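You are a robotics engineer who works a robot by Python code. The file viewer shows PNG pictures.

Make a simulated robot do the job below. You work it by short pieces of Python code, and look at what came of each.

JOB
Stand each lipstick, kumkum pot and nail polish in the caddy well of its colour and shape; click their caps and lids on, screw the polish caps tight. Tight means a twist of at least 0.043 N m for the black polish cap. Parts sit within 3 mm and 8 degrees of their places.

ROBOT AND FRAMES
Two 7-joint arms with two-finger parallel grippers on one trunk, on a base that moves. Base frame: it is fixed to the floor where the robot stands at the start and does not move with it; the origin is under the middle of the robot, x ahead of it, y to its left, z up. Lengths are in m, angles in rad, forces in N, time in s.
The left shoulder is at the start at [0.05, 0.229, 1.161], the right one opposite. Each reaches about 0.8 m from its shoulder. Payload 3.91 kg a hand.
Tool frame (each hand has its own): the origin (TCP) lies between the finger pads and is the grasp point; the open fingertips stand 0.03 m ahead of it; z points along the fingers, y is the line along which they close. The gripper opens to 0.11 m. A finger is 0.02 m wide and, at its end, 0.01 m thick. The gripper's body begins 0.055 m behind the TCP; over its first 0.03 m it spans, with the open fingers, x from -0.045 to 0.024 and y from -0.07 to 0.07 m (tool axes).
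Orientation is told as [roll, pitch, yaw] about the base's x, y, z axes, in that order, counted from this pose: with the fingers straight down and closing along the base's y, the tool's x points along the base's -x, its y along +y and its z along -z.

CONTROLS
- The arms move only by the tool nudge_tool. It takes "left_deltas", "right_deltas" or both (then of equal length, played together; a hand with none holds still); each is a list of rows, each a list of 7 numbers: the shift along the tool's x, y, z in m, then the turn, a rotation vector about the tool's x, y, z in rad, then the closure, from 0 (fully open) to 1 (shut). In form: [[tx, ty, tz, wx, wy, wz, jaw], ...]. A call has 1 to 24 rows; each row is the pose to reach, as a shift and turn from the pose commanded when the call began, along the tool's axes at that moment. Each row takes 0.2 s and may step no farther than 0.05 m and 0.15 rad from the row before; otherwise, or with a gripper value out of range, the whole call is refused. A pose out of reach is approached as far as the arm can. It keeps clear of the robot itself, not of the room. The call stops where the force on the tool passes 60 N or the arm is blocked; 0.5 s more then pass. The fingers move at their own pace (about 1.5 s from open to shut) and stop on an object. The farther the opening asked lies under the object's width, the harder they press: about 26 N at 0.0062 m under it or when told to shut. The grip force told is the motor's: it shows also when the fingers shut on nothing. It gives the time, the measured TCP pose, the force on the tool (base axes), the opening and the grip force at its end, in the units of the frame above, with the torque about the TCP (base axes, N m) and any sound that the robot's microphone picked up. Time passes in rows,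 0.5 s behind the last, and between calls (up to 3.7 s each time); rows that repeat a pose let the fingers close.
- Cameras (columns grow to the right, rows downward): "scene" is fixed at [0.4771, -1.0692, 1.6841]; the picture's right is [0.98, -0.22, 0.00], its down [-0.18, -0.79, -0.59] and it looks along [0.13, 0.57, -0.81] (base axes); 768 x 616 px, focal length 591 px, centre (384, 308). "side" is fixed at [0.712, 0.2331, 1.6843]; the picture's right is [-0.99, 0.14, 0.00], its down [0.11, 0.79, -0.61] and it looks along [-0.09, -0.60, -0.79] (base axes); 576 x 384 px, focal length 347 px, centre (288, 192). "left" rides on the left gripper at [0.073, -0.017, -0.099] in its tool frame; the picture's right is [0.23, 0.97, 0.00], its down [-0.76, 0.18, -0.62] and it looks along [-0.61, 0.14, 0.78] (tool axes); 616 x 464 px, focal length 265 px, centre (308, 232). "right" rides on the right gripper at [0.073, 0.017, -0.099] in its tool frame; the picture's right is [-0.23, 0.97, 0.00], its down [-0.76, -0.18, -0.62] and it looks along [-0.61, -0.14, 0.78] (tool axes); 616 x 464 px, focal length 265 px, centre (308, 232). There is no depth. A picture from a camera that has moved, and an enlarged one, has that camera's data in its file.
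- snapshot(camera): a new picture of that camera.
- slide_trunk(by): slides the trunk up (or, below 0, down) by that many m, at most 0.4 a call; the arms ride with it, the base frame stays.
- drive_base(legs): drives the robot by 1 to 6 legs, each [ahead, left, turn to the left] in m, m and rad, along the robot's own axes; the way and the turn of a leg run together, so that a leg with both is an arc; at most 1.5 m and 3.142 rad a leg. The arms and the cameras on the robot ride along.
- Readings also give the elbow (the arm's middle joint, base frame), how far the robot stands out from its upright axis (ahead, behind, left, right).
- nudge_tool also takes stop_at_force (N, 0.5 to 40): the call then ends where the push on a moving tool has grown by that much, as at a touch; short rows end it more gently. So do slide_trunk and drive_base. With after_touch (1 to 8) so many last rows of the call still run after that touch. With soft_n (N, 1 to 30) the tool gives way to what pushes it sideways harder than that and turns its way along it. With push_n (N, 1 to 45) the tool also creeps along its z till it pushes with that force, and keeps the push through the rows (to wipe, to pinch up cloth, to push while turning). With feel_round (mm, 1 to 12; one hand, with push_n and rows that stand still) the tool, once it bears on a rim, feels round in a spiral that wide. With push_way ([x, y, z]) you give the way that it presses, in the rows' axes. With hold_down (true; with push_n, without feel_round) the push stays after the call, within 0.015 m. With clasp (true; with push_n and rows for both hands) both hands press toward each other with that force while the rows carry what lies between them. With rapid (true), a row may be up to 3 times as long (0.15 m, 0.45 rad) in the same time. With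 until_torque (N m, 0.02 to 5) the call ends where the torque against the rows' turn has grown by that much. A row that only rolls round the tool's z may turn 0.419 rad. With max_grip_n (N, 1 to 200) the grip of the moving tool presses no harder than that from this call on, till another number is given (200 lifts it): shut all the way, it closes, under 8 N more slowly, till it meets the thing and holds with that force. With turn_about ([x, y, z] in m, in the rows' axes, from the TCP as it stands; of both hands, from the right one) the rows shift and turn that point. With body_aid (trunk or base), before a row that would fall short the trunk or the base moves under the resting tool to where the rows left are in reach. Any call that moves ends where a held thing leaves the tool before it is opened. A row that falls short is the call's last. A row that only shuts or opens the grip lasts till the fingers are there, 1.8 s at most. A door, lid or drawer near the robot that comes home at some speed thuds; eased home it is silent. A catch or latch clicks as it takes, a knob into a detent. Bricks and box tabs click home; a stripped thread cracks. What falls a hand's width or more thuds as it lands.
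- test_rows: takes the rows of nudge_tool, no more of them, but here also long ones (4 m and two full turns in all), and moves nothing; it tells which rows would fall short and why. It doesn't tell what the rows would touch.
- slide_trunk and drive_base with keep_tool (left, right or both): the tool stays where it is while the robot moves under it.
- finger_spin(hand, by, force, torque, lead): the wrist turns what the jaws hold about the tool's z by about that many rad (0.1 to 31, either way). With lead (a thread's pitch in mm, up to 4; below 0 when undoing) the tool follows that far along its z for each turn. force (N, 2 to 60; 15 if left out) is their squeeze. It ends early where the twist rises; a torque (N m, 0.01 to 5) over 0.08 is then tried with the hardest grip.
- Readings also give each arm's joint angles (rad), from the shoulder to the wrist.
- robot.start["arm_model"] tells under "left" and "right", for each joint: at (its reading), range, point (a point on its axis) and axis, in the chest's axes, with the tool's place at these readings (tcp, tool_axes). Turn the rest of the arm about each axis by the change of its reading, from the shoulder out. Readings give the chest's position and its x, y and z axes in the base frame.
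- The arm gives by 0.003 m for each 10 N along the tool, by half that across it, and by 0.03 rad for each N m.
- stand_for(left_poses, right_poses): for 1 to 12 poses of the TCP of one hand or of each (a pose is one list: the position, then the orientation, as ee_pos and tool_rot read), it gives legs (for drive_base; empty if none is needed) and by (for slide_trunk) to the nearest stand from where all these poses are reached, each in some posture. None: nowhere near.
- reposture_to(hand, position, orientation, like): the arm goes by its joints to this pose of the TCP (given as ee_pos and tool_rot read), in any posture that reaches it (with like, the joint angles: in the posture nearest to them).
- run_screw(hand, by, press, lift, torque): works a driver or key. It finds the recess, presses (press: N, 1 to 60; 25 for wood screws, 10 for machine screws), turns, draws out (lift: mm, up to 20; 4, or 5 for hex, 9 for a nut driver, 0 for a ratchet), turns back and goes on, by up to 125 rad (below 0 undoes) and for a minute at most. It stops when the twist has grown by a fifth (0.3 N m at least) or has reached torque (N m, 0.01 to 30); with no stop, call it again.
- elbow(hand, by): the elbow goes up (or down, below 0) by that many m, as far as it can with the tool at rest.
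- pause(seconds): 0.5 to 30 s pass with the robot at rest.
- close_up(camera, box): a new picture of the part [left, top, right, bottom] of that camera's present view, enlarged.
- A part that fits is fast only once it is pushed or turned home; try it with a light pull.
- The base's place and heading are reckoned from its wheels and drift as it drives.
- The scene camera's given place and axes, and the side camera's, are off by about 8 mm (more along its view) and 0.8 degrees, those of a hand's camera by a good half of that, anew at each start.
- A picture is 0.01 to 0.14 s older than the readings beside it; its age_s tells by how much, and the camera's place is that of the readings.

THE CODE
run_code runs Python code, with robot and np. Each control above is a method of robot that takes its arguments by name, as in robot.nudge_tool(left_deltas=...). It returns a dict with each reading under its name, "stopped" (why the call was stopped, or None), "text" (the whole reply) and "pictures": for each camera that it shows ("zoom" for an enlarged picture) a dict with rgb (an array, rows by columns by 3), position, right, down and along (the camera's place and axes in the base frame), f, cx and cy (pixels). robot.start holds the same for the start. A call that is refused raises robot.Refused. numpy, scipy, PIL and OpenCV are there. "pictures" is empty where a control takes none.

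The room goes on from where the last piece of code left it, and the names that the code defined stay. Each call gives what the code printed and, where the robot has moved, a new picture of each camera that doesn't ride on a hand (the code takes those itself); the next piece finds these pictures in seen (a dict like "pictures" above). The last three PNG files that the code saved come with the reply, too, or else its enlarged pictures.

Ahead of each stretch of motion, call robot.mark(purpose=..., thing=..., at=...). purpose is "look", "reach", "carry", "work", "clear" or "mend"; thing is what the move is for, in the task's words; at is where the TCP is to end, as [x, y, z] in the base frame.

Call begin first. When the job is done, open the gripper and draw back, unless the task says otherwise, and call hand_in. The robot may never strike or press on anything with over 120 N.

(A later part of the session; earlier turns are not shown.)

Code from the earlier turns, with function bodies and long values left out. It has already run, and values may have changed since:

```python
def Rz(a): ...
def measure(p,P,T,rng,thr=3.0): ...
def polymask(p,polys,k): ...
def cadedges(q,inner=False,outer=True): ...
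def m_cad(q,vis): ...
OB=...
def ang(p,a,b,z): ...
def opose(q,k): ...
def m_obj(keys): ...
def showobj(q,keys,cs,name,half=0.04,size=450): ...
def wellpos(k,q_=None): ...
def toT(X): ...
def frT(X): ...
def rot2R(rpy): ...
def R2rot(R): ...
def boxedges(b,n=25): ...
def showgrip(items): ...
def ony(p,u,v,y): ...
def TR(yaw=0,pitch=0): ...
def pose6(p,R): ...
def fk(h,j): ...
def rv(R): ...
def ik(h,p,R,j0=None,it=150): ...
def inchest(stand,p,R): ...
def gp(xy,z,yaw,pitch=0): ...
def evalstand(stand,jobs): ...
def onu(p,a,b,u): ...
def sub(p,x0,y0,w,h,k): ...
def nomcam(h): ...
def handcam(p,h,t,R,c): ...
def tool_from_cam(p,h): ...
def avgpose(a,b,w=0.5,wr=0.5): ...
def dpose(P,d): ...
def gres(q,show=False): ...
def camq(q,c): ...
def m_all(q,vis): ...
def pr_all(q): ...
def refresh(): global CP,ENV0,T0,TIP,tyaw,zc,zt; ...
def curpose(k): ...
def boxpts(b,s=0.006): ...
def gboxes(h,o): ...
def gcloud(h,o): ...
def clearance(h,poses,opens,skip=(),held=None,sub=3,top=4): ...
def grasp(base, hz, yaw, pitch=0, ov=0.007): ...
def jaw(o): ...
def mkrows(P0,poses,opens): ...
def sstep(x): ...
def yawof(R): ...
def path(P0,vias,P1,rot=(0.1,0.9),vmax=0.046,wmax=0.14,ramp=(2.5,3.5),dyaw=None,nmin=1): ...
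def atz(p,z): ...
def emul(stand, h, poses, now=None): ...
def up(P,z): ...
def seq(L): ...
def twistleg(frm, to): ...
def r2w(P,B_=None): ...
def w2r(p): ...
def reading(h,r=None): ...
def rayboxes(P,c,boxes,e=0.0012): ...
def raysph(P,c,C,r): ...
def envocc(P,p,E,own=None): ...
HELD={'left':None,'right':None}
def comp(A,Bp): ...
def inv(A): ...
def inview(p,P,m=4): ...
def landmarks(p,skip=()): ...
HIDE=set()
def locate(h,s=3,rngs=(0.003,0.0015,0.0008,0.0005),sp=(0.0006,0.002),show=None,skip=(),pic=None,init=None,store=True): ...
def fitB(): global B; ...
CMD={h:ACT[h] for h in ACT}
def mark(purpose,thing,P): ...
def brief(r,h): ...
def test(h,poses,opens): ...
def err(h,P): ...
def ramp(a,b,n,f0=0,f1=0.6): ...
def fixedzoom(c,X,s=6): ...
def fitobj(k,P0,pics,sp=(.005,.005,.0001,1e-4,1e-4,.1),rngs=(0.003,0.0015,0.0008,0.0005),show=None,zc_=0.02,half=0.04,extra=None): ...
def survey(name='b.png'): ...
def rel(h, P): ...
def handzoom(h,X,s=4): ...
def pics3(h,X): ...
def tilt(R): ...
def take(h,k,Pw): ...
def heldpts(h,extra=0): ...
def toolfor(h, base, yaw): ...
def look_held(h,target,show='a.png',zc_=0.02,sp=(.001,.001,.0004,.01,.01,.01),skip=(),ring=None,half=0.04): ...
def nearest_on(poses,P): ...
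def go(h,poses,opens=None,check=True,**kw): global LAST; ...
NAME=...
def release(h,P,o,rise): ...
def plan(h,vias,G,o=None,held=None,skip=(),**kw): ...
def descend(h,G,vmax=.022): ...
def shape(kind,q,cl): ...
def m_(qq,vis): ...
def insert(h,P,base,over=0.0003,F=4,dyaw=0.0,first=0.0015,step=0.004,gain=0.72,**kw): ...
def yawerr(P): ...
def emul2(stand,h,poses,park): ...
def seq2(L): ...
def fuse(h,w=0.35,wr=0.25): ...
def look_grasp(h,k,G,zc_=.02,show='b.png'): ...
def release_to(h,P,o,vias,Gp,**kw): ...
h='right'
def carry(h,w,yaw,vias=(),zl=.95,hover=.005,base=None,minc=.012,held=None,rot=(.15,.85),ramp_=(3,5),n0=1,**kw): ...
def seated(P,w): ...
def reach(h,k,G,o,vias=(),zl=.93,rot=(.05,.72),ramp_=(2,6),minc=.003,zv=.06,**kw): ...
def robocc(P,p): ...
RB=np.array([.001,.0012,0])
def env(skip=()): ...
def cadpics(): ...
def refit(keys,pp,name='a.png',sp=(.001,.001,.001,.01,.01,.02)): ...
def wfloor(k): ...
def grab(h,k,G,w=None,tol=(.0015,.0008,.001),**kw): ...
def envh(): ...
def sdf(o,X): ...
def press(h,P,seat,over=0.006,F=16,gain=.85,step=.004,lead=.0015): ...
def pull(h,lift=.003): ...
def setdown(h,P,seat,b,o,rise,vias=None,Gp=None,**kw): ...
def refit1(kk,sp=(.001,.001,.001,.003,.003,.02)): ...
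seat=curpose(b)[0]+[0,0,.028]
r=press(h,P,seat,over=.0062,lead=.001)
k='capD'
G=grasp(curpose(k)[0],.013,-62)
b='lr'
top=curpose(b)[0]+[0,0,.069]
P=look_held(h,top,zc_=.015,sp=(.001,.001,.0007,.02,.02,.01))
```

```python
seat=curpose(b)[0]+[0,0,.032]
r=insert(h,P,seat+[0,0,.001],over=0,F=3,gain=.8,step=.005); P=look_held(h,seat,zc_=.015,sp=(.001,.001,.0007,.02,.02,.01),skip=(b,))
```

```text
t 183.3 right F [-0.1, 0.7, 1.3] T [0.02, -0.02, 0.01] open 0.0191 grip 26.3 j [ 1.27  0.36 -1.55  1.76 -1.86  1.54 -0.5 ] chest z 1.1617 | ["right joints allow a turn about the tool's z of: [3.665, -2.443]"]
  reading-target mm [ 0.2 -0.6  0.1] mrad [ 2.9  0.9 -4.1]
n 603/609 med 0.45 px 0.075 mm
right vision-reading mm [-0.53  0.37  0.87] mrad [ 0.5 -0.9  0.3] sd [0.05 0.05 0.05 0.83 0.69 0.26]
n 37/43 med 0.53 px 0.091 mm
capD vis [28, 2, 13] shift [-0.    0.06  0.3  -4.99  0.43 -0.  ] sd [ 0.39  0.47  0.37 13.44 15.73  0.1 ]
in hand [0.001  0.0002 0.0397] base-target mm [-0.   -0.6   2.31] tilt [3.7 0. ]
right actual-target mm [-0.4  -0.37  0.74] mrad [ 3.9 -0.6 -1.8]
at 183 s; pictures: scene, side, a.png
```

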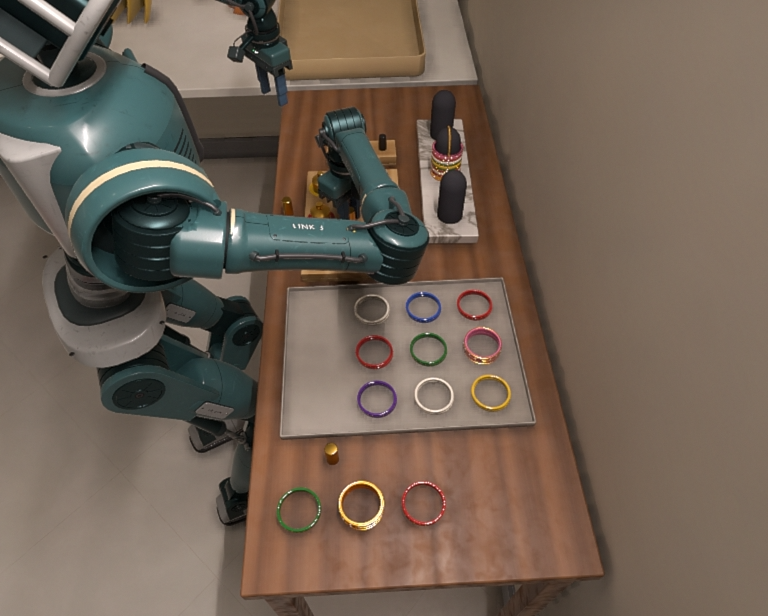

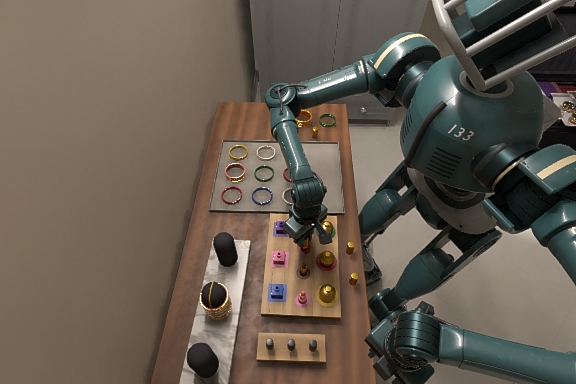

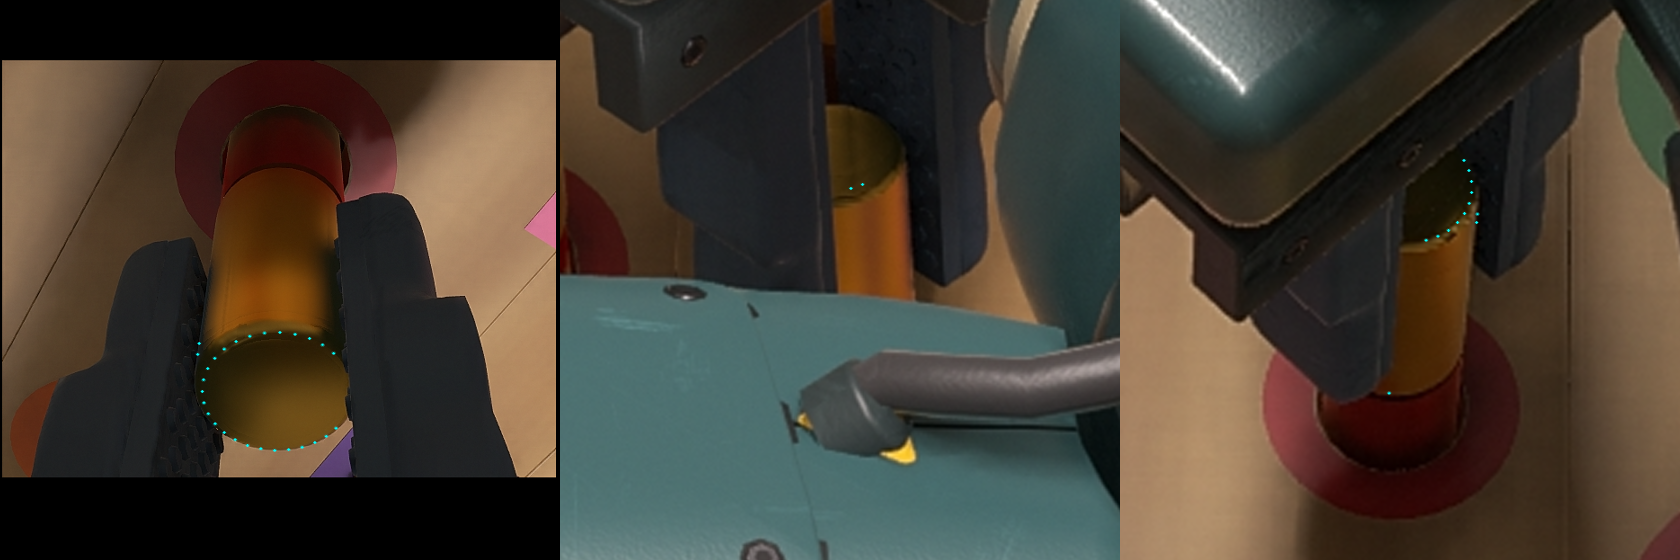

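```python
_envh0=envh; MATE=set()
def envh():
    E=_envh0()
    for m in MATE|HIDE:
        if OB[m]=='lip': E[m]=('cyl',E[m][1],.008,E[m][1][2]+.028)
        if OB[m]=='pot': E[m]=('cyl',E[m][1],.018,E[m][1][2]+.024)
        if OB[m]=='bot': E[m]=('box',curpose(m)[0]+[0,0,.016],E[m][2],[.015,.015,.016])
    return E
MATE.add(b)
dz=seat[2]-P[0][2]; mark('work',NAME[k],up(CMD[h],dz))
r=go(h,[up(CMD[h],z) for z in np.arange(dz,dz-.0061,-.0015)],stop_at_force=16); P=look_held(h,seat,zc_=.015,sp=(.001,.001,.0007,.02,.02,.01),skip=(b,),show='b.png')
if 'snap' in r['text'] or 'click' in r['text']:
    pull(h); P=look_held(h,seat,zc_=.015,sp=(.001,.001,.0007,.02,.02,.01),skip=(b,))
```

```text
t 184.5 right F [-0.5, -0.6, 16.5] T [-0.06, 0.03, 0.03] open 0.0191 grip 25.4 j [ 1.27  0.36 -1.55  1.76 -1.87  1.53 -0.5 ] chest z 1.1629 | ["right joints allow a turn about the tool's z of: [3.84, -2.443]", 'heard: snap']
  reading-target mm [-0.7 -0.2  6. ] mrad [ 5.  -3.8 -2.1]
n 638/640 med 0.43 px 0.073 mm
right vision-reading mm [-0.16 -0.01  0.86] mrad [ 1.  -0.5 -1.4] sd [0.05 0.05 0.05 0.82 0.68 0.26]
n 82/87 med 0.43 px 0.103 mm
capD vis [53, 1, 33] shift [-0.08  0.14  0.13  1.39  1.85  0.  ] sd [0.09 0.25 0.42 6.05 5.19 0.1 ]
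in hand [0.0012 0.0002 0.0396] base-target mm [0.56 0.13 1.03] tilt [ 7.7 -1.2]
right actual-target mm [0.15 0.09 7.64] mrad [ 6.5 -3.7 -1.1]
t 185.3 right F [0.9, 1.5, -0.9] T [0.16, -0.03, -0.01] open 0.0191 grip 26.2 j [ 1.27  0.36 -1.55  1.77 -1.86  1.54 -0.5 ] chest z 1.1618 | ["right joints allow a turn about the tool's z of: [3.665, -2.443]"]
  reading-target mm [-0.2  0.4  0.4] mrad [ 6.6 -2.7 -2.1]
n 642/651 med 0.42 px 0.075 mm
right vision-reading mm [ 0.33 -0.16 -0.16] mrad [ 0.3 -0.5 -0.1] sd [0.05 0.05 0.05 0.81 0.68 0.25]
n 82/88 med 0.46 px 0.088 mm
capD vis [53, 2, 33] shift [-0.    0.02  0.02  0.49  1.25  0.  ] sd [0.09 0.25 0.42 5.86 5.15 0.1 ]
in hand [0.0013 0.0002 0.0395] base-target mm [ 0.31 -0.06  4.1 ] tilt [9.1 1.8]
right actual-target mm [-0.01 -0.16  0.05] mrad [ 7.4 -1.9 -1.5]
at 185 s; pictures: scene, side, b.png, a.png
```

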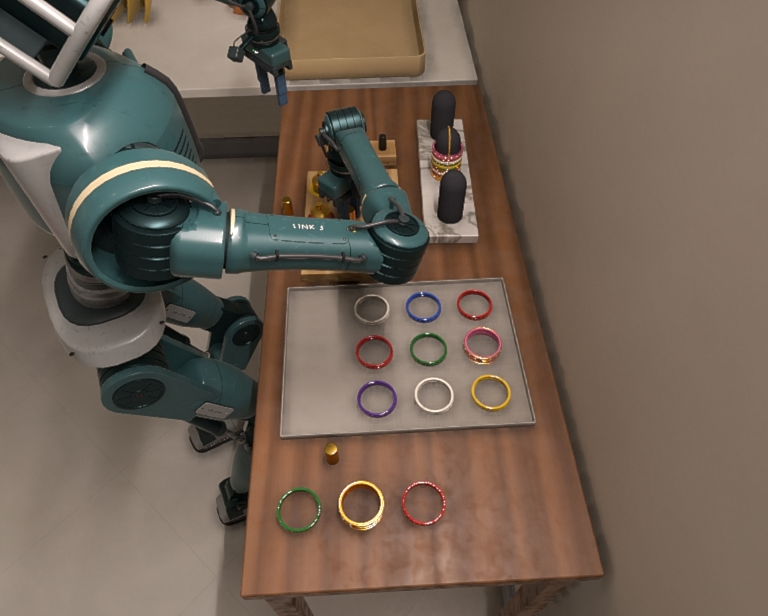

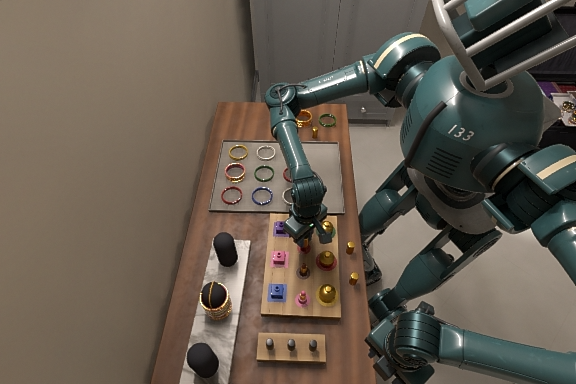

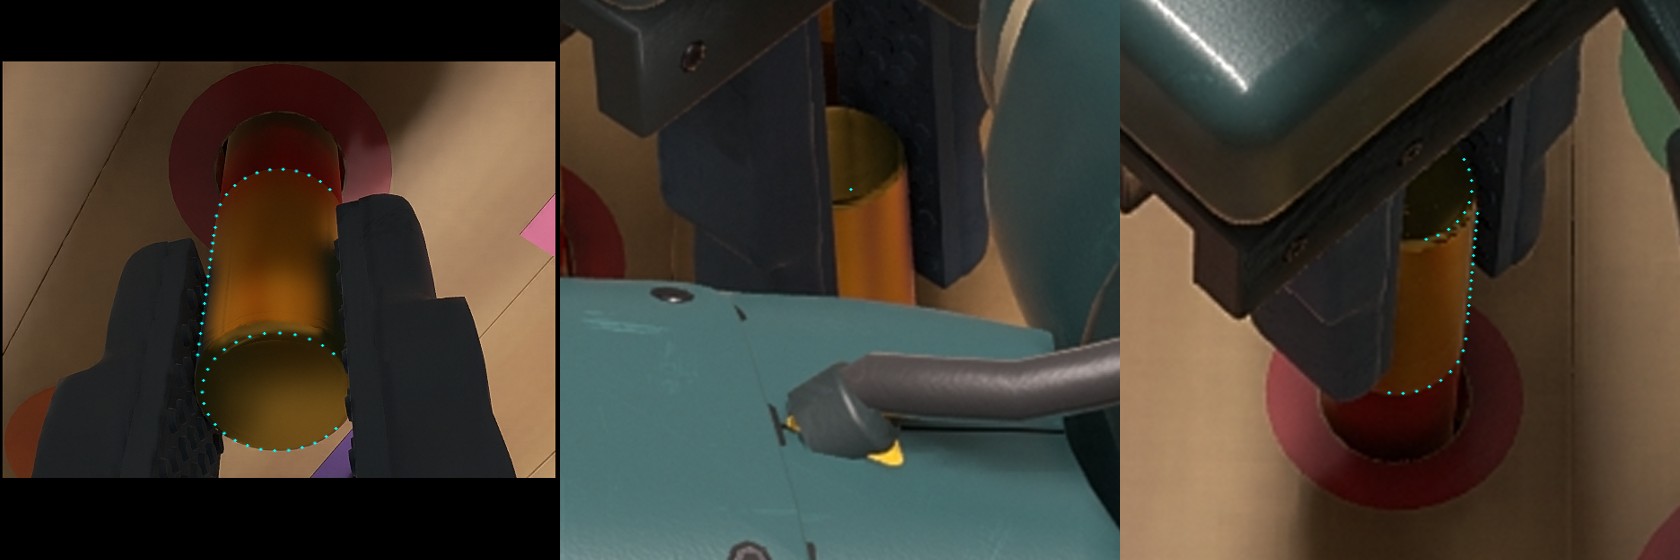

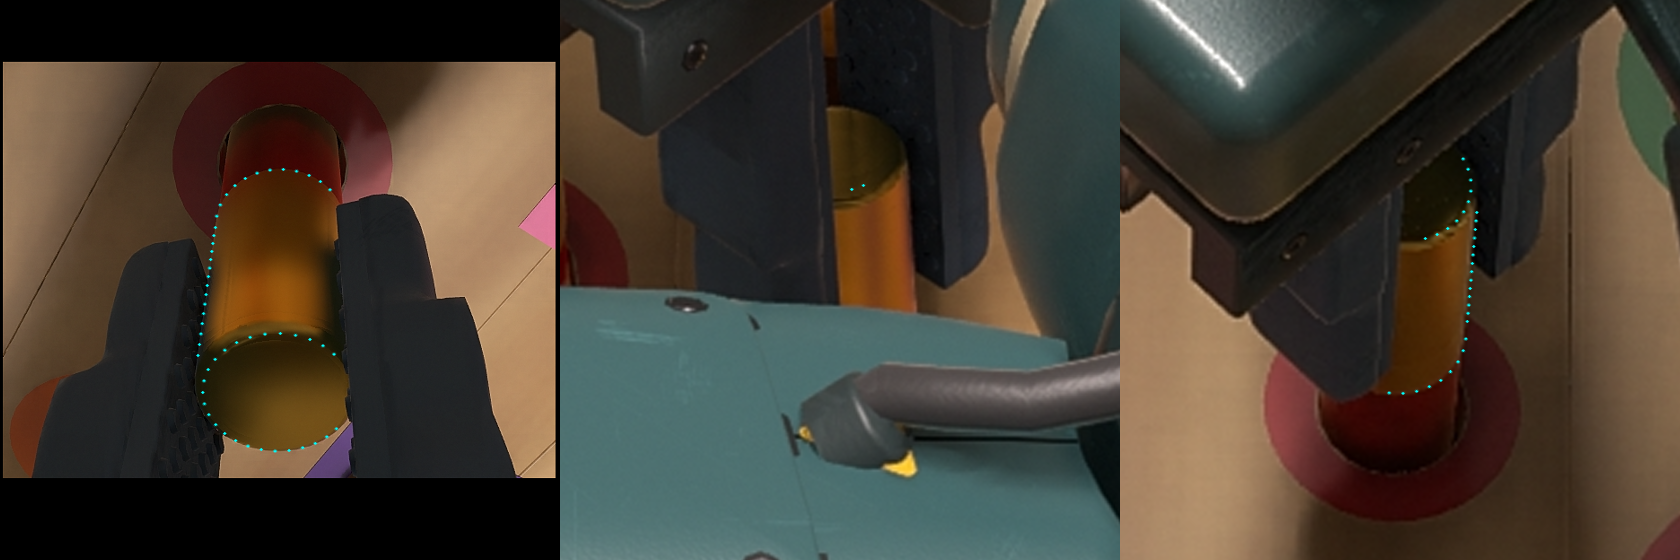

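```python
setdown(h,P,seat+[0,0,.0007],b,.036,.048)
k='capC'; G=grasp(curpose(k)[0],.013,-50)
reach(h,k,(G[0]-RB*[.8,.3,0],G[1]),None,[frT([.19,.58,.945]),frT([.245,.38,.925]),frT([.19,.25,.90])],zl=.888,zv=.04,ramp_=(2,5)); Pn=look_grasp(h,k,G,.02)
print((refit1('capD')[0]-wfloor('lr'))*1000)
```

```text
t 187.2 right F [0.4, 0.0, 0.2] T [0.0, -0.02, 0.01] open 0.0362 grip 0.0 j [ 1.34  0.36 -1.49  1.8  -1.78  1.62 -0.48] chest z 1.162 | ["right joints allow a turn about the tool's z of: [3.665, -2.443]"]
  reading-target mm [-0.7 -2.  -0.7] mrad [-1.5  0.2 -2.1]
16 [(0.0069, 'capC', 'tip1', 13.7), (0.0111, 'tray', 'tip1', 15.7), (0.013, 'table', 'tip1', 16.0), (0.0197, 'capD', 'tip1', 0.0), (0.0261, 'lr', 'tip1', 0.0)]
t 190.8 right F [0.8, -0.1, 0.1] T [-0.02, 0.0, 0.0] open 0.0362 grip 0.0 j [ 1.08  2.02 -1.89  2.33 -2.    0.88 -1.39] chest z 1.1618 | ["right joints allow a turn about the tool's z of: [4.712, -1.745]"]
  reading-target mm [-0.9 -1.8 -0.1] mrad [2.4 0.5 2.2]
n 76/76 med 0.43 px 0.070 mm
right vision-reading mm [ 0.73  0.41 -0.51] mrad [ 0.2 -0.5 -0. ] sd [0.08 0.21 0.33 1.87 1.77 2.  ]
right actual-target mm [-0.72 -1.19 -0.36] mrad [2.8 0.  2.4]
n 144/145 med 0.39 px 0.076 mm
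capC vis [76, 22, 47] shift [-0.01  0.02  0.02  0.02  0.09 -0.  ] sd [0.05 0.09 0.09 0.98 0.96 0.1 ]
n 155/155 med 0.30 px 0.119 mm
capD vis [77, 78] shift [ 0.37 -0.3  -0.48 -0.01  0.17 -0.  ] sd [0.1  0.17 0.21 2.87 2.72 0.1 ]
[ 0.4328 -0.7539 32.2002]
at 191 s; pictures: scene, side, b.png
```

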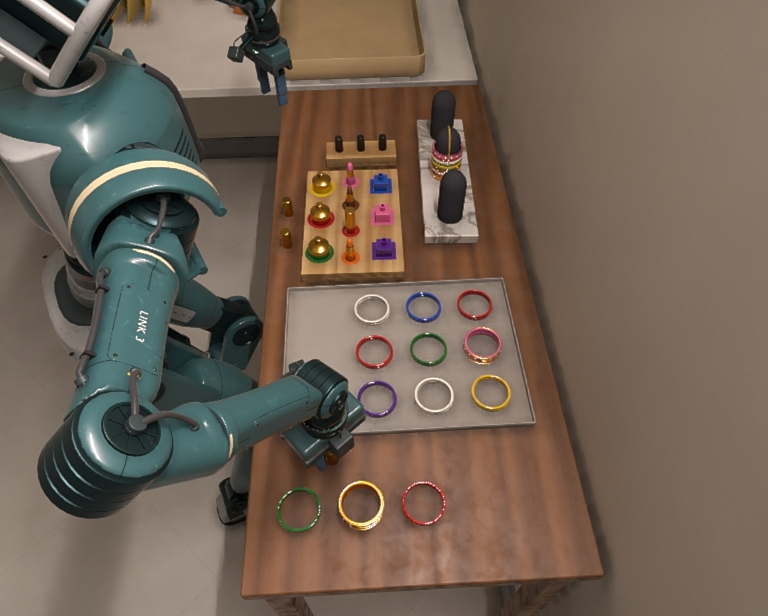

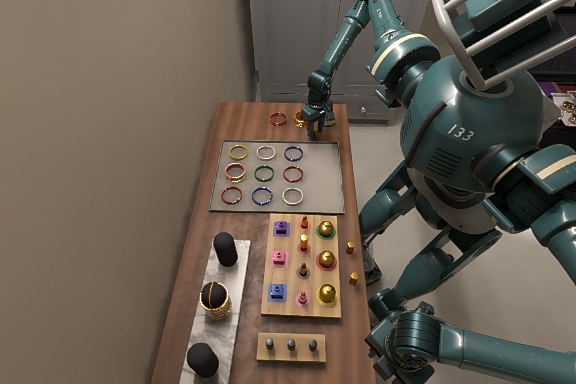

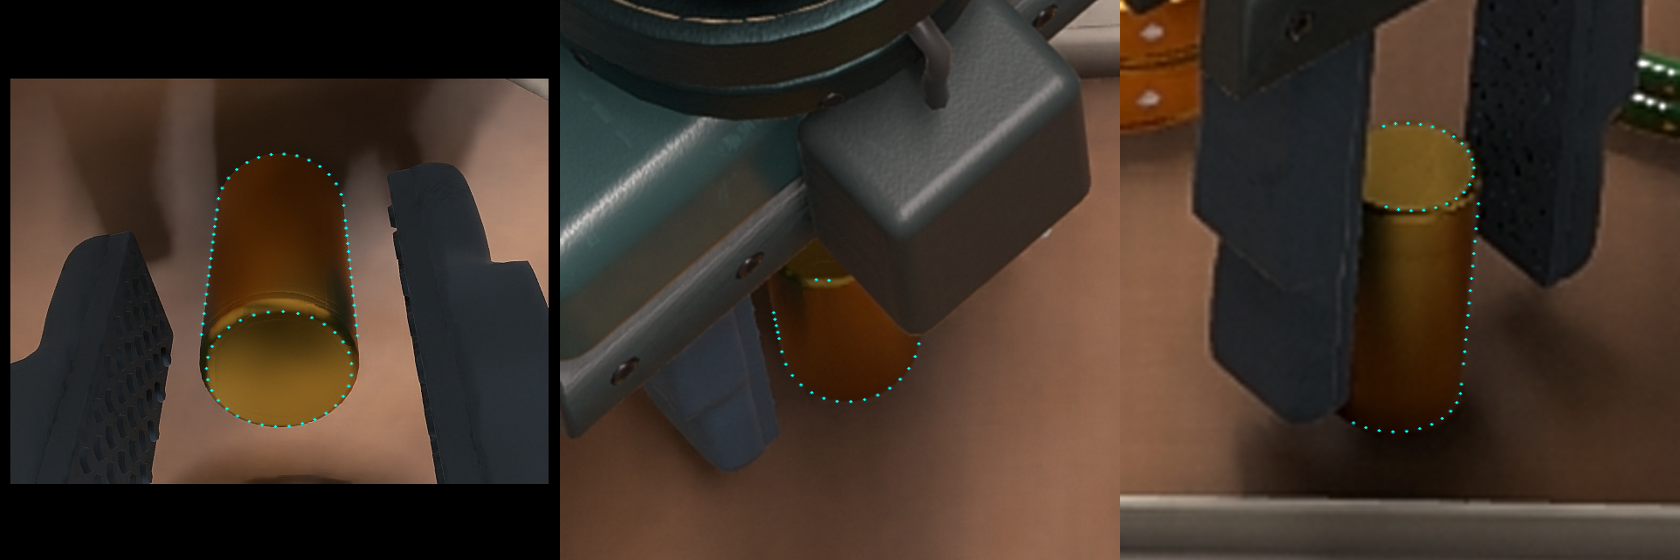

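```python
grab(h,k,G)
b='lo'; top=curpose(b)[0]+[0,0,.069]; Hv=toolfor(h,top+[0,0,.005],-40)
ps,op,c=plan(h,[atz(CMD[h][0],.86),frT([.15,.22,.895]),frT([.245,.36,.935]),frT([.19,.55,.955]),atz(Hv[0],.95),atz(Hv[0],.93)],Hv,held=heldpts(h),skip=('table',),rot=(.15,.85),ramp=(3,5))
assert c[0][0]>.004 and c[1][0]>.012
mark('carry',NAME[k],Hv); go(h,ps); P=look_held(h,top,zc_=.015,sp=(.001,.001,.0007,.01,.01,.01))
```

```text
t 191.4 right F [1.2, -0.6, -0.4] T [0.0, -0.03, 0.01] open 0.0195 grip 25.6 j [ 1.08  2.01 -1.89  2.33 -2.    0.88 -1.39] chest z 1.1618 | ["right joints allow a turn about the tool's z of: [4.712, -1.745]"]
  reading-target mm [ 0.3 -1.6  0.3] mrad [2.4 0.5 2.2]
16 [(0.006, 'lo', 'held', 16.0), (0.0151, 'tray', 'tip1', 0.0), (0.038, 'greenb', 'fing-1', 0.0), (0.0426, 'capD', 'tip1', 16.0), (0.0452, 'lr', 'tip1', 16.0)]
t 195.0 right F [0.4, -0.2, 0.1] T [0.01, -0.01, -0.02] open 0.0195 grip 26.2 j [ 1.29  0.6  -1.48  2.04 -1.81  1.61 -0.56] chest z 1.1613 | ["right joints allow a turn about the tool's z of: [3.665, -2.443]"]
  reading-target mm [ 1.2 -0.3 -0.5] mrad [ 1.6 -0.5  0.7]
n 619/632 med 0.38 px 0.078 mm
right vision-reading mm [-0.99  0.15 -0.54] mrad [-0.5 -0.9  0.1] sd [0.1  0.08 0.1  0.92 1.06 0.38]
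n 89/95 med 0.59 px 0.114 mm
capC vis [53, 9, 33] shift [-0.01  0.14  0.21  2.85  1.96  0.  ] sd [0.09 0.24 0.4  5.43 4.46 0.1 ]
in hand [0.0002 0.0001 0.0398] base-target mm [0.11 0.11 5.4 ] tilt [ 3.  -0.4]
right actual-target mm [ 0.06 -0.08  0.19] mrad [ 0.2 -2.3  0.5]
at 195 s; pictures: scene, side, a.png
```

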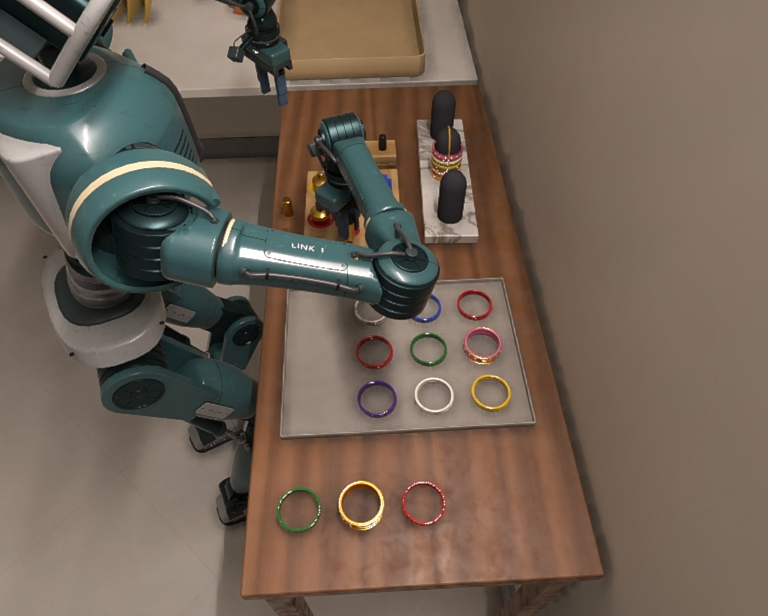

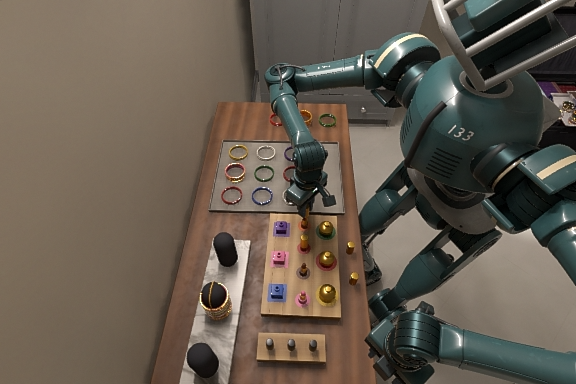

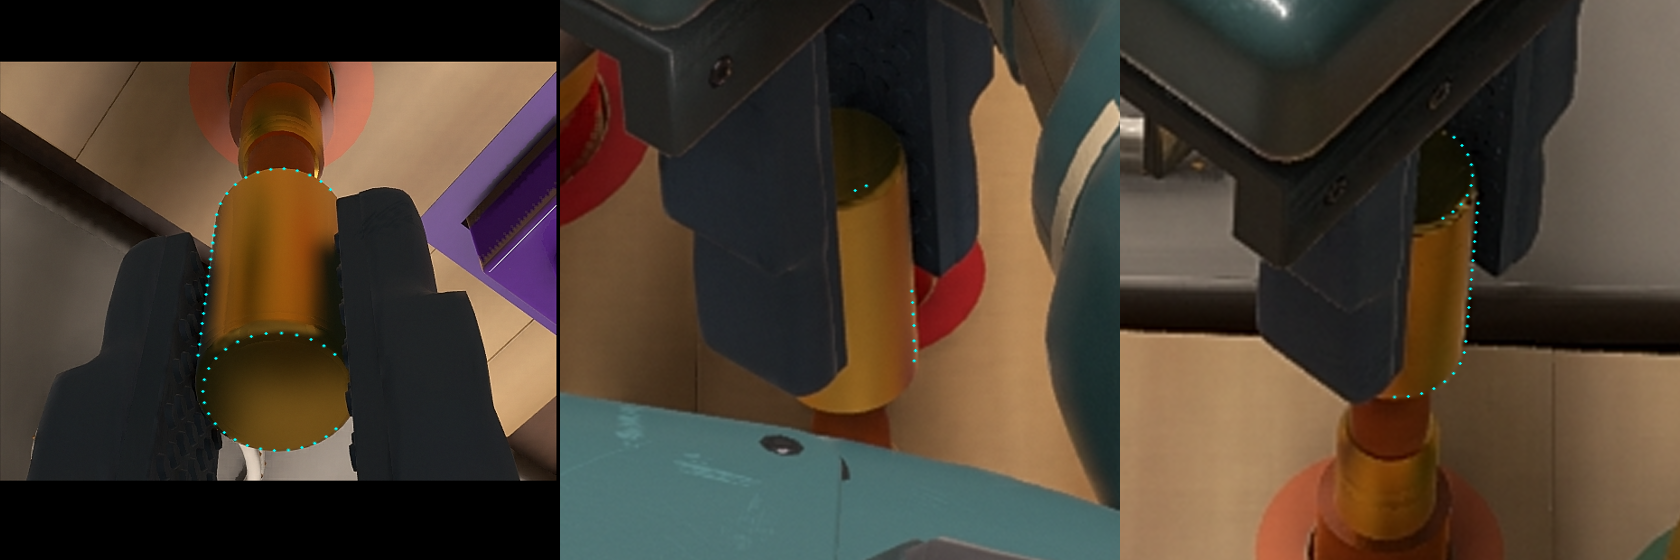

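```python
def capon(h,P,b):
    seat=curpose(b)[0]+[0,0,.0322]; MATE.add(b); kw=dict(zc_=.015,sp=(.001,.001,.0007,.01,.01,.01),skip=(b,))
    r=press(h,P,seat,over=.0061,step=.005); P=look_held(h,seat,show='b.png',**kw); zs=P[0][2]
    if 'snap' in r['text'] or 'click' in r['text']:
        pull(h); P=look_held(h,seat,**kw)
    return P,atz(seat,zs-.0001)
P,seat=capon(h,P,b)
```

```text
t 198.8 right F [0.4, -1.0, 4.0] T [0.0, -0.04, -0.04] open 0.0195 grip 26.6 j [ 1.22  0.59 -1.53  2.01 -1.9   1.54 -0.58] chest z 1.162 | ["right joints allow a turn about the tool's z of: [3.84, -2.443]", 'heard: snap', "stopped in row 15 (right hand): the force on the tool changed by as much as was asked; the commanded pose now lies on the row's line, as far along as the tool got"]
  reading-target mm [ 1.  -0.9  6.3] mrad [ 2.1 -2.7  0.7]
n 520/528 med 0.50 px 0.082 mm
right vision-reading mm [-0.34  0.09 -0.06] mrad [-2.1 -1.5 -0.4] sd [0.06 0.05 0.08 0.83 0.94 0.37]
n 81/85 med 0.44 px 0.140 mm
capC vis [53, 0, 32] shift [-0.02  0.1   0.13 -0.49 -0.66 -0.  ] sd [0.1  0.24 0.43 5.36 4.65 0.1 ]
in hand [0.0003 0.0001 0.0396] base-target mm [0.08 0.13 0.86] tilt [ 3.5 -3.9]
right actual-target mm [ 0.02 -0.1   0.63] mrad [ 1.2 -5.2  1.2]
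t 199.4 right F [-0.4, 0.2, 0.0] T [0.04, 0.02, 0.01] open 0.0195 grip 26.0 j [ 1.23  0.59 -1.53  2.01 -1.89  1.55 -0.58] chest z 1.1621 | ["right joints allow a turn about the tool's z of: [3.84, -2.443]"]
  reading-target mm [ 0.5 -0.8 -0.9] mrad [ 1.6 -0.5  0.7]
n 521/532 med 0.46 px 0.077 mm
right vision-reading mm [-0.26  0.31  0.06] mrad [-1.1 -1.5 -0.1] sd [0.06 0.05 0.08 0.83 0.95 0.36]
n 82/86 med 0.45 px 0.128 mm
capC vis [53, 0, 33] shift [-0.    0.04  0.09  0.29 -0.31 -0.  ] sd [0.1  0.24 0.41 5.39 4.74 0.1 ]
in hand [0.0003 0.0002 0.0396] base-target mm [-0.1   0.07  3.91] tilt [ 3.2 -1.8]
right actual-target mm [-0.07 -0.18 -0.04] mrad [ 0.6 -2.8  1.7]
at 199 s; pictures: scene, side, b.png, a.png
```

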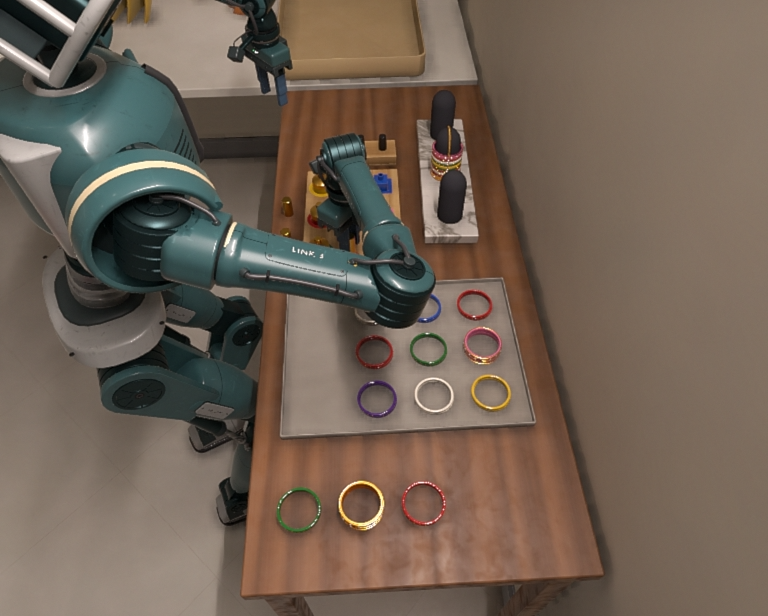

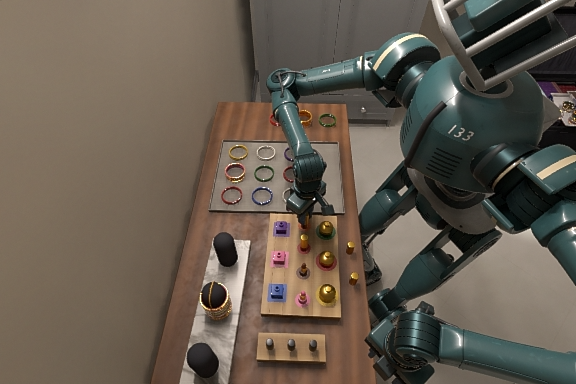

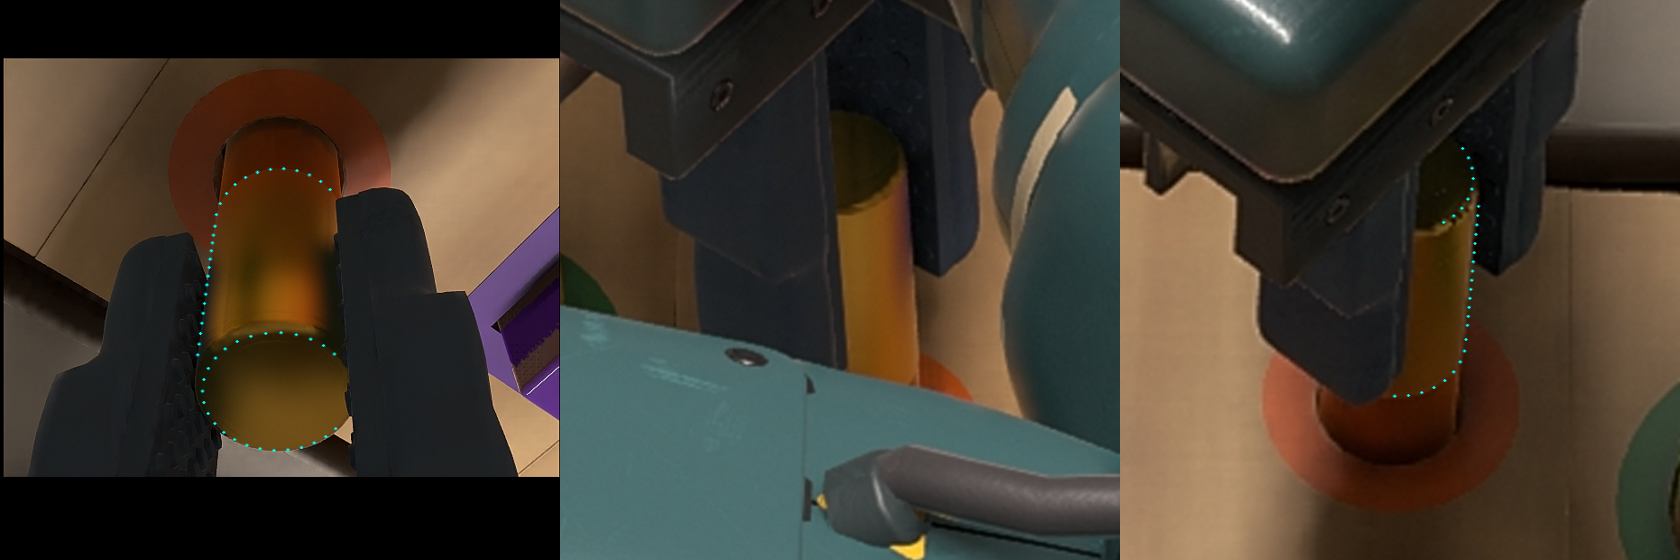

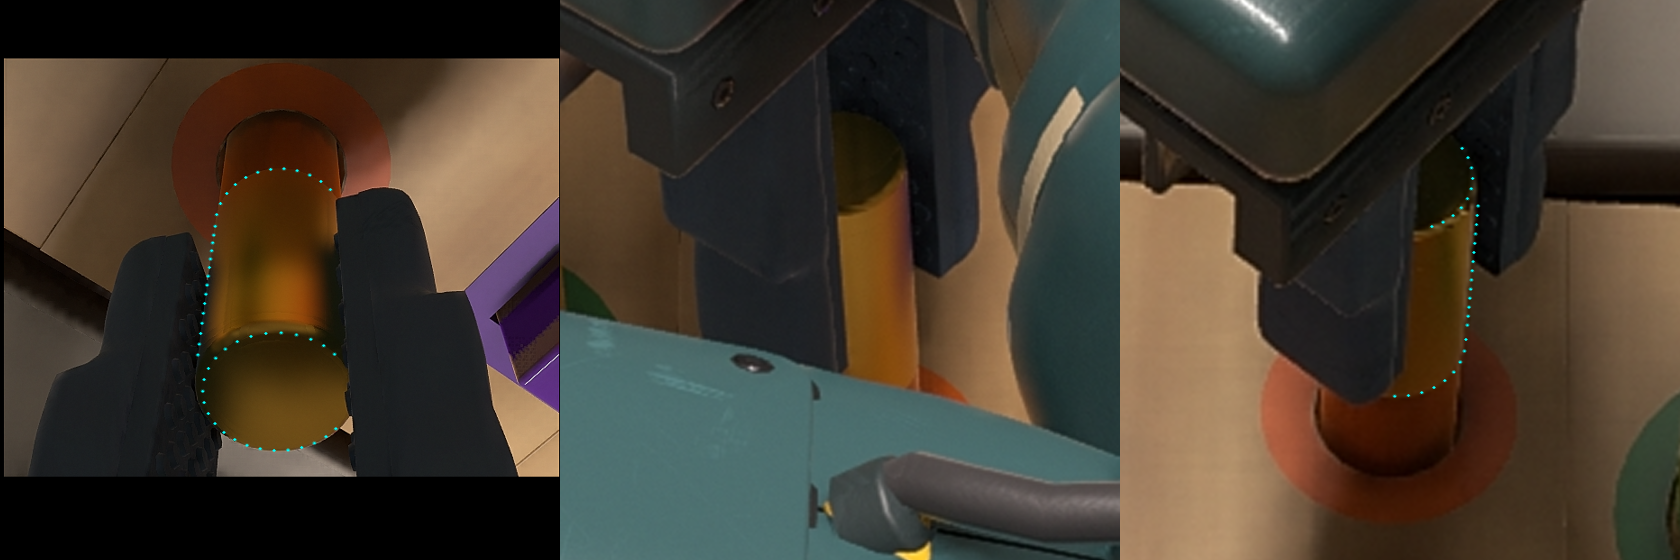

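```python
RP=(frT([0.30,0.28,0.94]),TR(np.radians(-35)))
setdown(h,P,seat,b,.036,0,vias=[atz(CMD[h][0],.905),atz(CMD[h][0],.945),frT([.21,.50,.95])],Gp=RP,rot=(.2,.9),ramp=(2.5,2.5))
print((refit1('capC')[0]-wfloor('lo'))*1000)
h='left'; locate(h); err(h,CMD[h])
k='capA'; G=grasp(curpose(k)[0],.013,25); print(clearance(h,[G],.036))
```

```text
[(0.0076, 'capC', 'tip1', 0.0), (0.0078, 'lo', 'tip1', 0.0), (0.0253, 'purp', 'tip1', 0.0), (0.0275, 'lid2', 'tip-1', 0.0)]
t 203.0 right F [0.2, -0.4, -0.5] T [0.0, 0.0, 0.0] open 0.0364 grip 0.1 j [ 1.21  1.57 -1.32  1.99 -1.61  1.47 -1.66] chest z 1.1621 | ["right joints allow a turn about the tool's z of: [4.538, -1.222]"]
  reading-target mm [ 0.5 -1.3 -0.6] mrad [2.9 1.8 2.4]
n 155/155 med 0.34 px 0.126 mm
capC vis [77, 78] shift [ 0.32 -0.29 -0.7  -0.09 -0.04  0.  ] sd [0.1  0.18 0.21 2.88 2.74 0.1 ]
[ 0.2499 -0.1288 32.2778]
n 230/233 med 0.53 px 0.159 mm
left vision-reading mm [-0.29 -0.51  0.25] mrad [-1.7  0.6  0.2] sd [0.28 0.25 0.33 1.33 1.34 0.95]
left actual-target mm [-1.04 -1.27 -0.68] mrad [-2.6 -5.2 -1.7]
[(0.0078, 'capA', 'tip1', 0.0), (0.012, 'caddy', 'fing-1', 0.0), (0.013, 'table', 'tip1', 0.0), (0.0295, 'lid2', 'fing-1', 0.0)]
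at 203 s; pictures: scene, side, 1101_zoom.png, 1102_zoom.png, 1103_zoom.png
```

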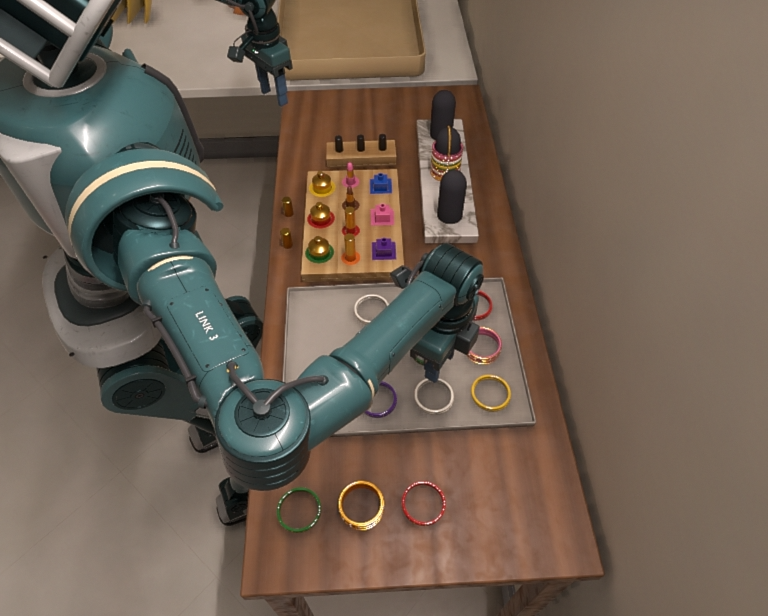

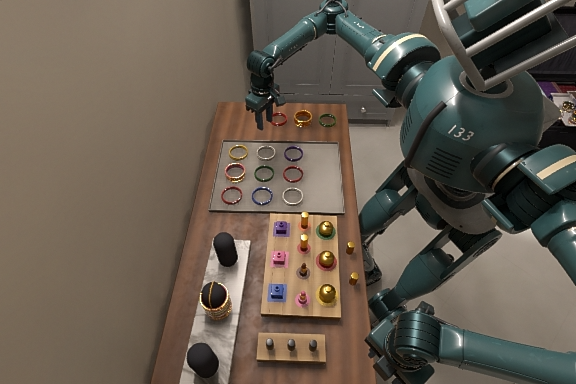

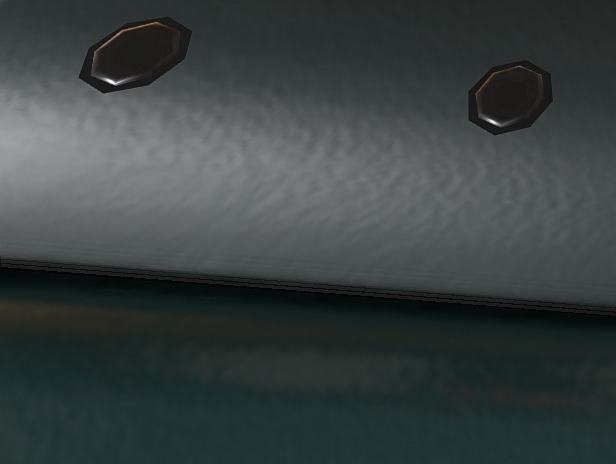

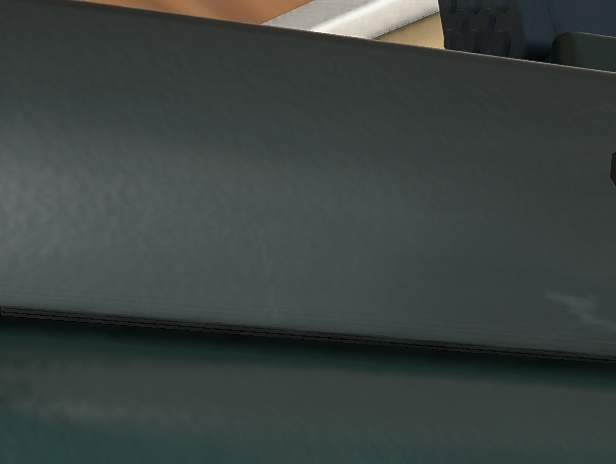

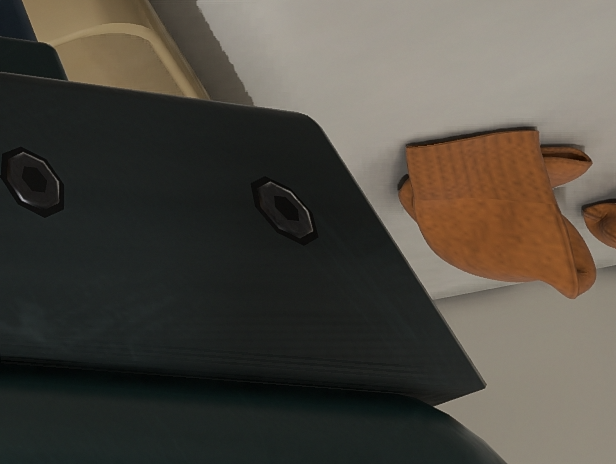

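```python
fuse(h,.35,.15)
ps,op,c=plan(h,[frT([.03,.76,.935]),atz(G[0],.91),atz(G[0],.87)],G,.036,rot=(.05,.7),ramp=(2,5))
mark('reach',NAME[k],G); go(h,ps,op); Pn=look_grasp(h,k,G,.02)
```

```text
13 [(0.0078, 'capA', 'tip-1', 12.7), (0.012, 'caddy', 'fing-1', 13.0), (0.013, 'table', 'tip1', 13.0), (0.0295, 'lid2', 'fing-1', 11.0), (0.0298, 'gpot', 'fing-1', 11.3)]
t 206.0 left F [-0.7, 0.2, 0.1] T [-0.02, 0.02, -0.01] open 0.0353 grip 0.1 j [ 1.52  0.26 -2.05  2.09 -1.88  1.17 -1.25] chest z 1.1613 | ["left joints allow a turn about the tool's z of: [1.92, -4.712]"]
  reading-target mm [ 0.7 -0.4 -0.5] mrad [-2.8 -0.4  1.2]
n 231/232 med 0.54 px 0.098 mm
left vision-reading mm [-0.88  0.36  0.27] mrad [ 0.6 -0.5 -1.9] sd [0.07 0.06 0.09 0.96 1.53 0.73]
left actual-target mm [ 0.07 -0.12 -0.2 ] mrad [-1.7 -2.2 -1.4]
n 135/135 med 0.40 px 0.101 mm
capA vis [77, 20, 38] shift [-0.06 -0.06  0.02 -0.05  0.04 -0.  ] sd [0.09 0.06 0.09 0.97 0.98 0.1 ]
at 206 s; pictures: scene, side, b.png
```

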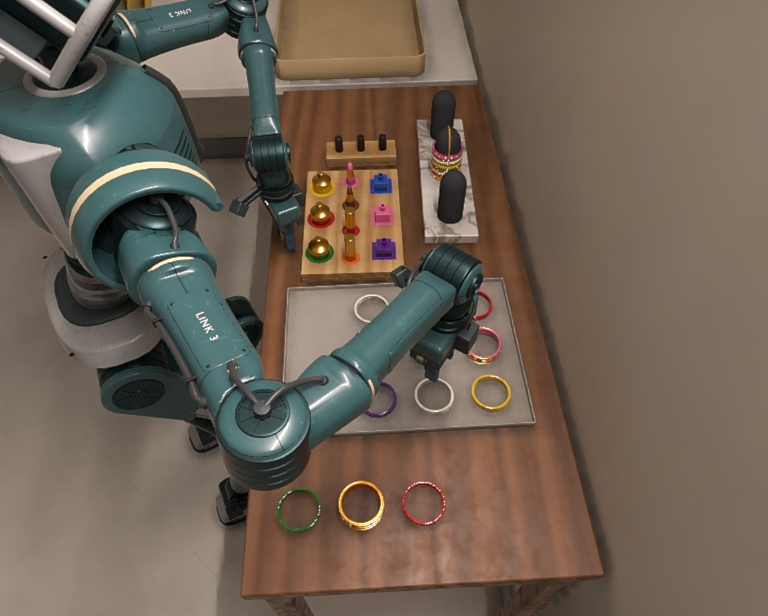

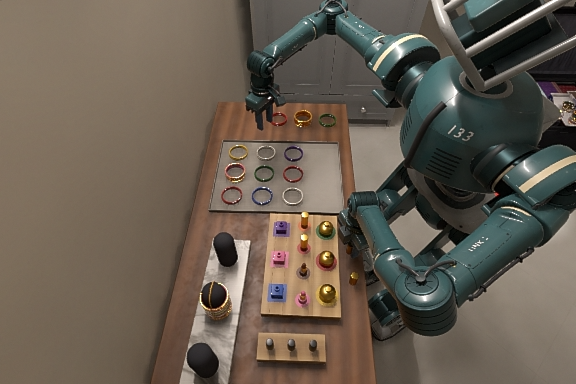

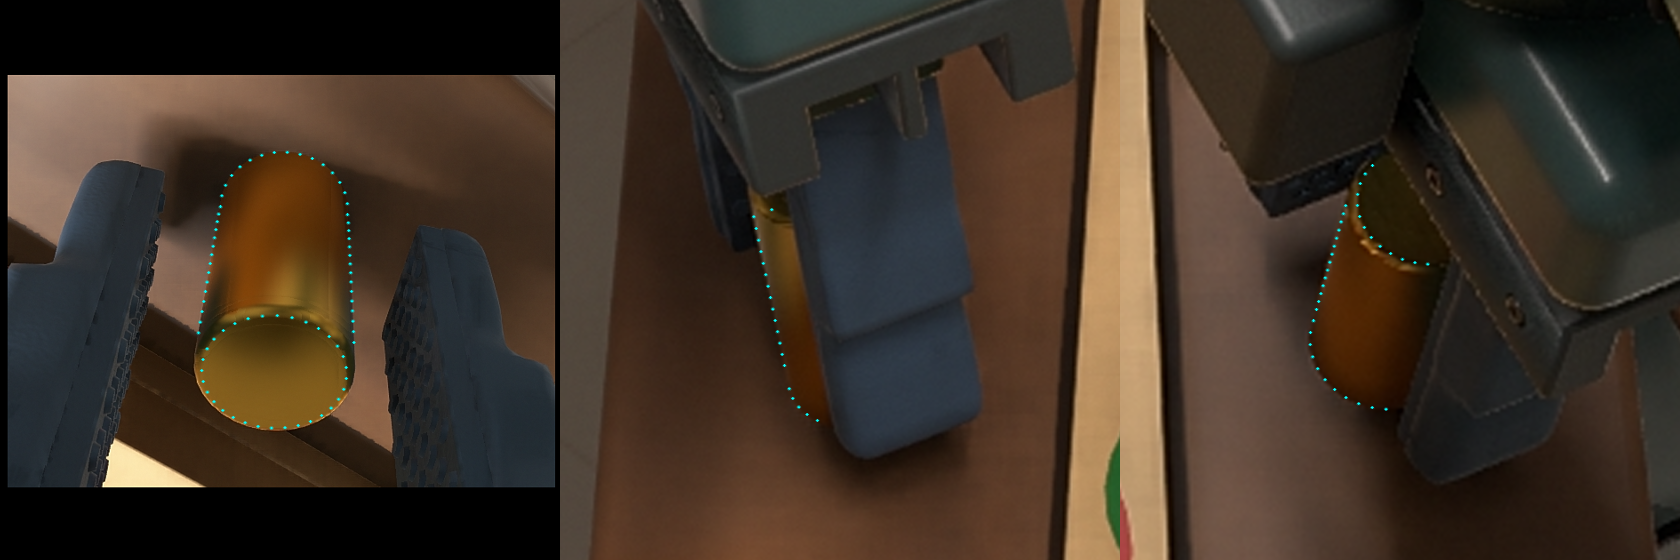

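```python
def shortcarry(h,top,yaw,zl=.945):
    Hv=toolfor(h,top+[0,0,.005],yaw)
    ps,op,c=plan(h,[atz(CMD[h][0],.875),atz(CMD[h][0],zl-.01),atz(Hv[0],zl+.005),atz(Hv[0],Hv[0][2]+.02)],Hv,held=heldpts(h),skip=('table',),rot=(.25,.8),ramp=(3,5))
    assert c[0][0]>.004 and c[1][0]>.012
    mark('carry',NAME[HELD[h][0]],Hv); go(h,ps)
grab(h,k,G)
b='lb'; top=curpose(b)[0]+[0,0,.069]; shortcarry(h,top,35); P=look_held(h,top,zc_=.015,sp=(.001,.001,.0007,.01,.01,.01))
```

```text
t 206.7 left F [0.1, -0.4, -0.1] T [0.03, -0.02, 0.0] open 0.0195 grip 26.2 j [ 1.52  0.25 -2.06  2.09 -1.88  1.16 -1.24] chest z 1.1634 | ["left joints allow a turn about the tool's z of: [1.92, -4.712]"]
  reading-target mm [ 0.8 -0.3 -0.6] mrad [-2.8 -0.4  1.2]
11 [(0.006, 'lb', 'held', 11.0), (0.0151, 'caddy', 'fing-1', 0.0), (0.0339, 'lid2', 'body', 0.0), (0.0364, 'gpot', 'fing-1', 1.3), (0.0432, 'capD', 'tip-1', 11.0)]
t 209.4 left F [0.1, -0.7, -0.4] T [0.0, 0.0, -0.01] open 0.0195 grip 25.9 j [ 1.66  0.35 -1.87  1.71 -1.53  1.29 -1.64] chest z 1.1602 | ["left joints allow a turn about the tool's z of: [1.222, -4.712]"]
  reading-target mm [ 0.6 -2.1  0. ] mrad [-2.  -4.2 -3.3]
n 1044/1072 med 0.38 px 0.088 mm
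left vision-reading mm [-0.6   1.37  0.77] mrad [-0.8 -0.6  0.1] sd [0.07 0.05 0.05 0.43 0.76 0.23]
n 112/116 med 0.48 px 0.122 mm
capA vis [49, 38, 29] shift [ 0.05  0.09  0.02 -3.15  4.05 -0.  ] sd [0.11 0.13 0.24 4.38 4.31 0.1 ]
in hand [0.0001 0.     0.0398] base-target mm [-0.34 -0.51  6.08] tilt [-6.1 -0.7]
left actual-target mm [-0.52 -0.44  1.06] mrad [-3.  -4.8 -2. ]
at 209 s; pictures: scene, side, a.png
```

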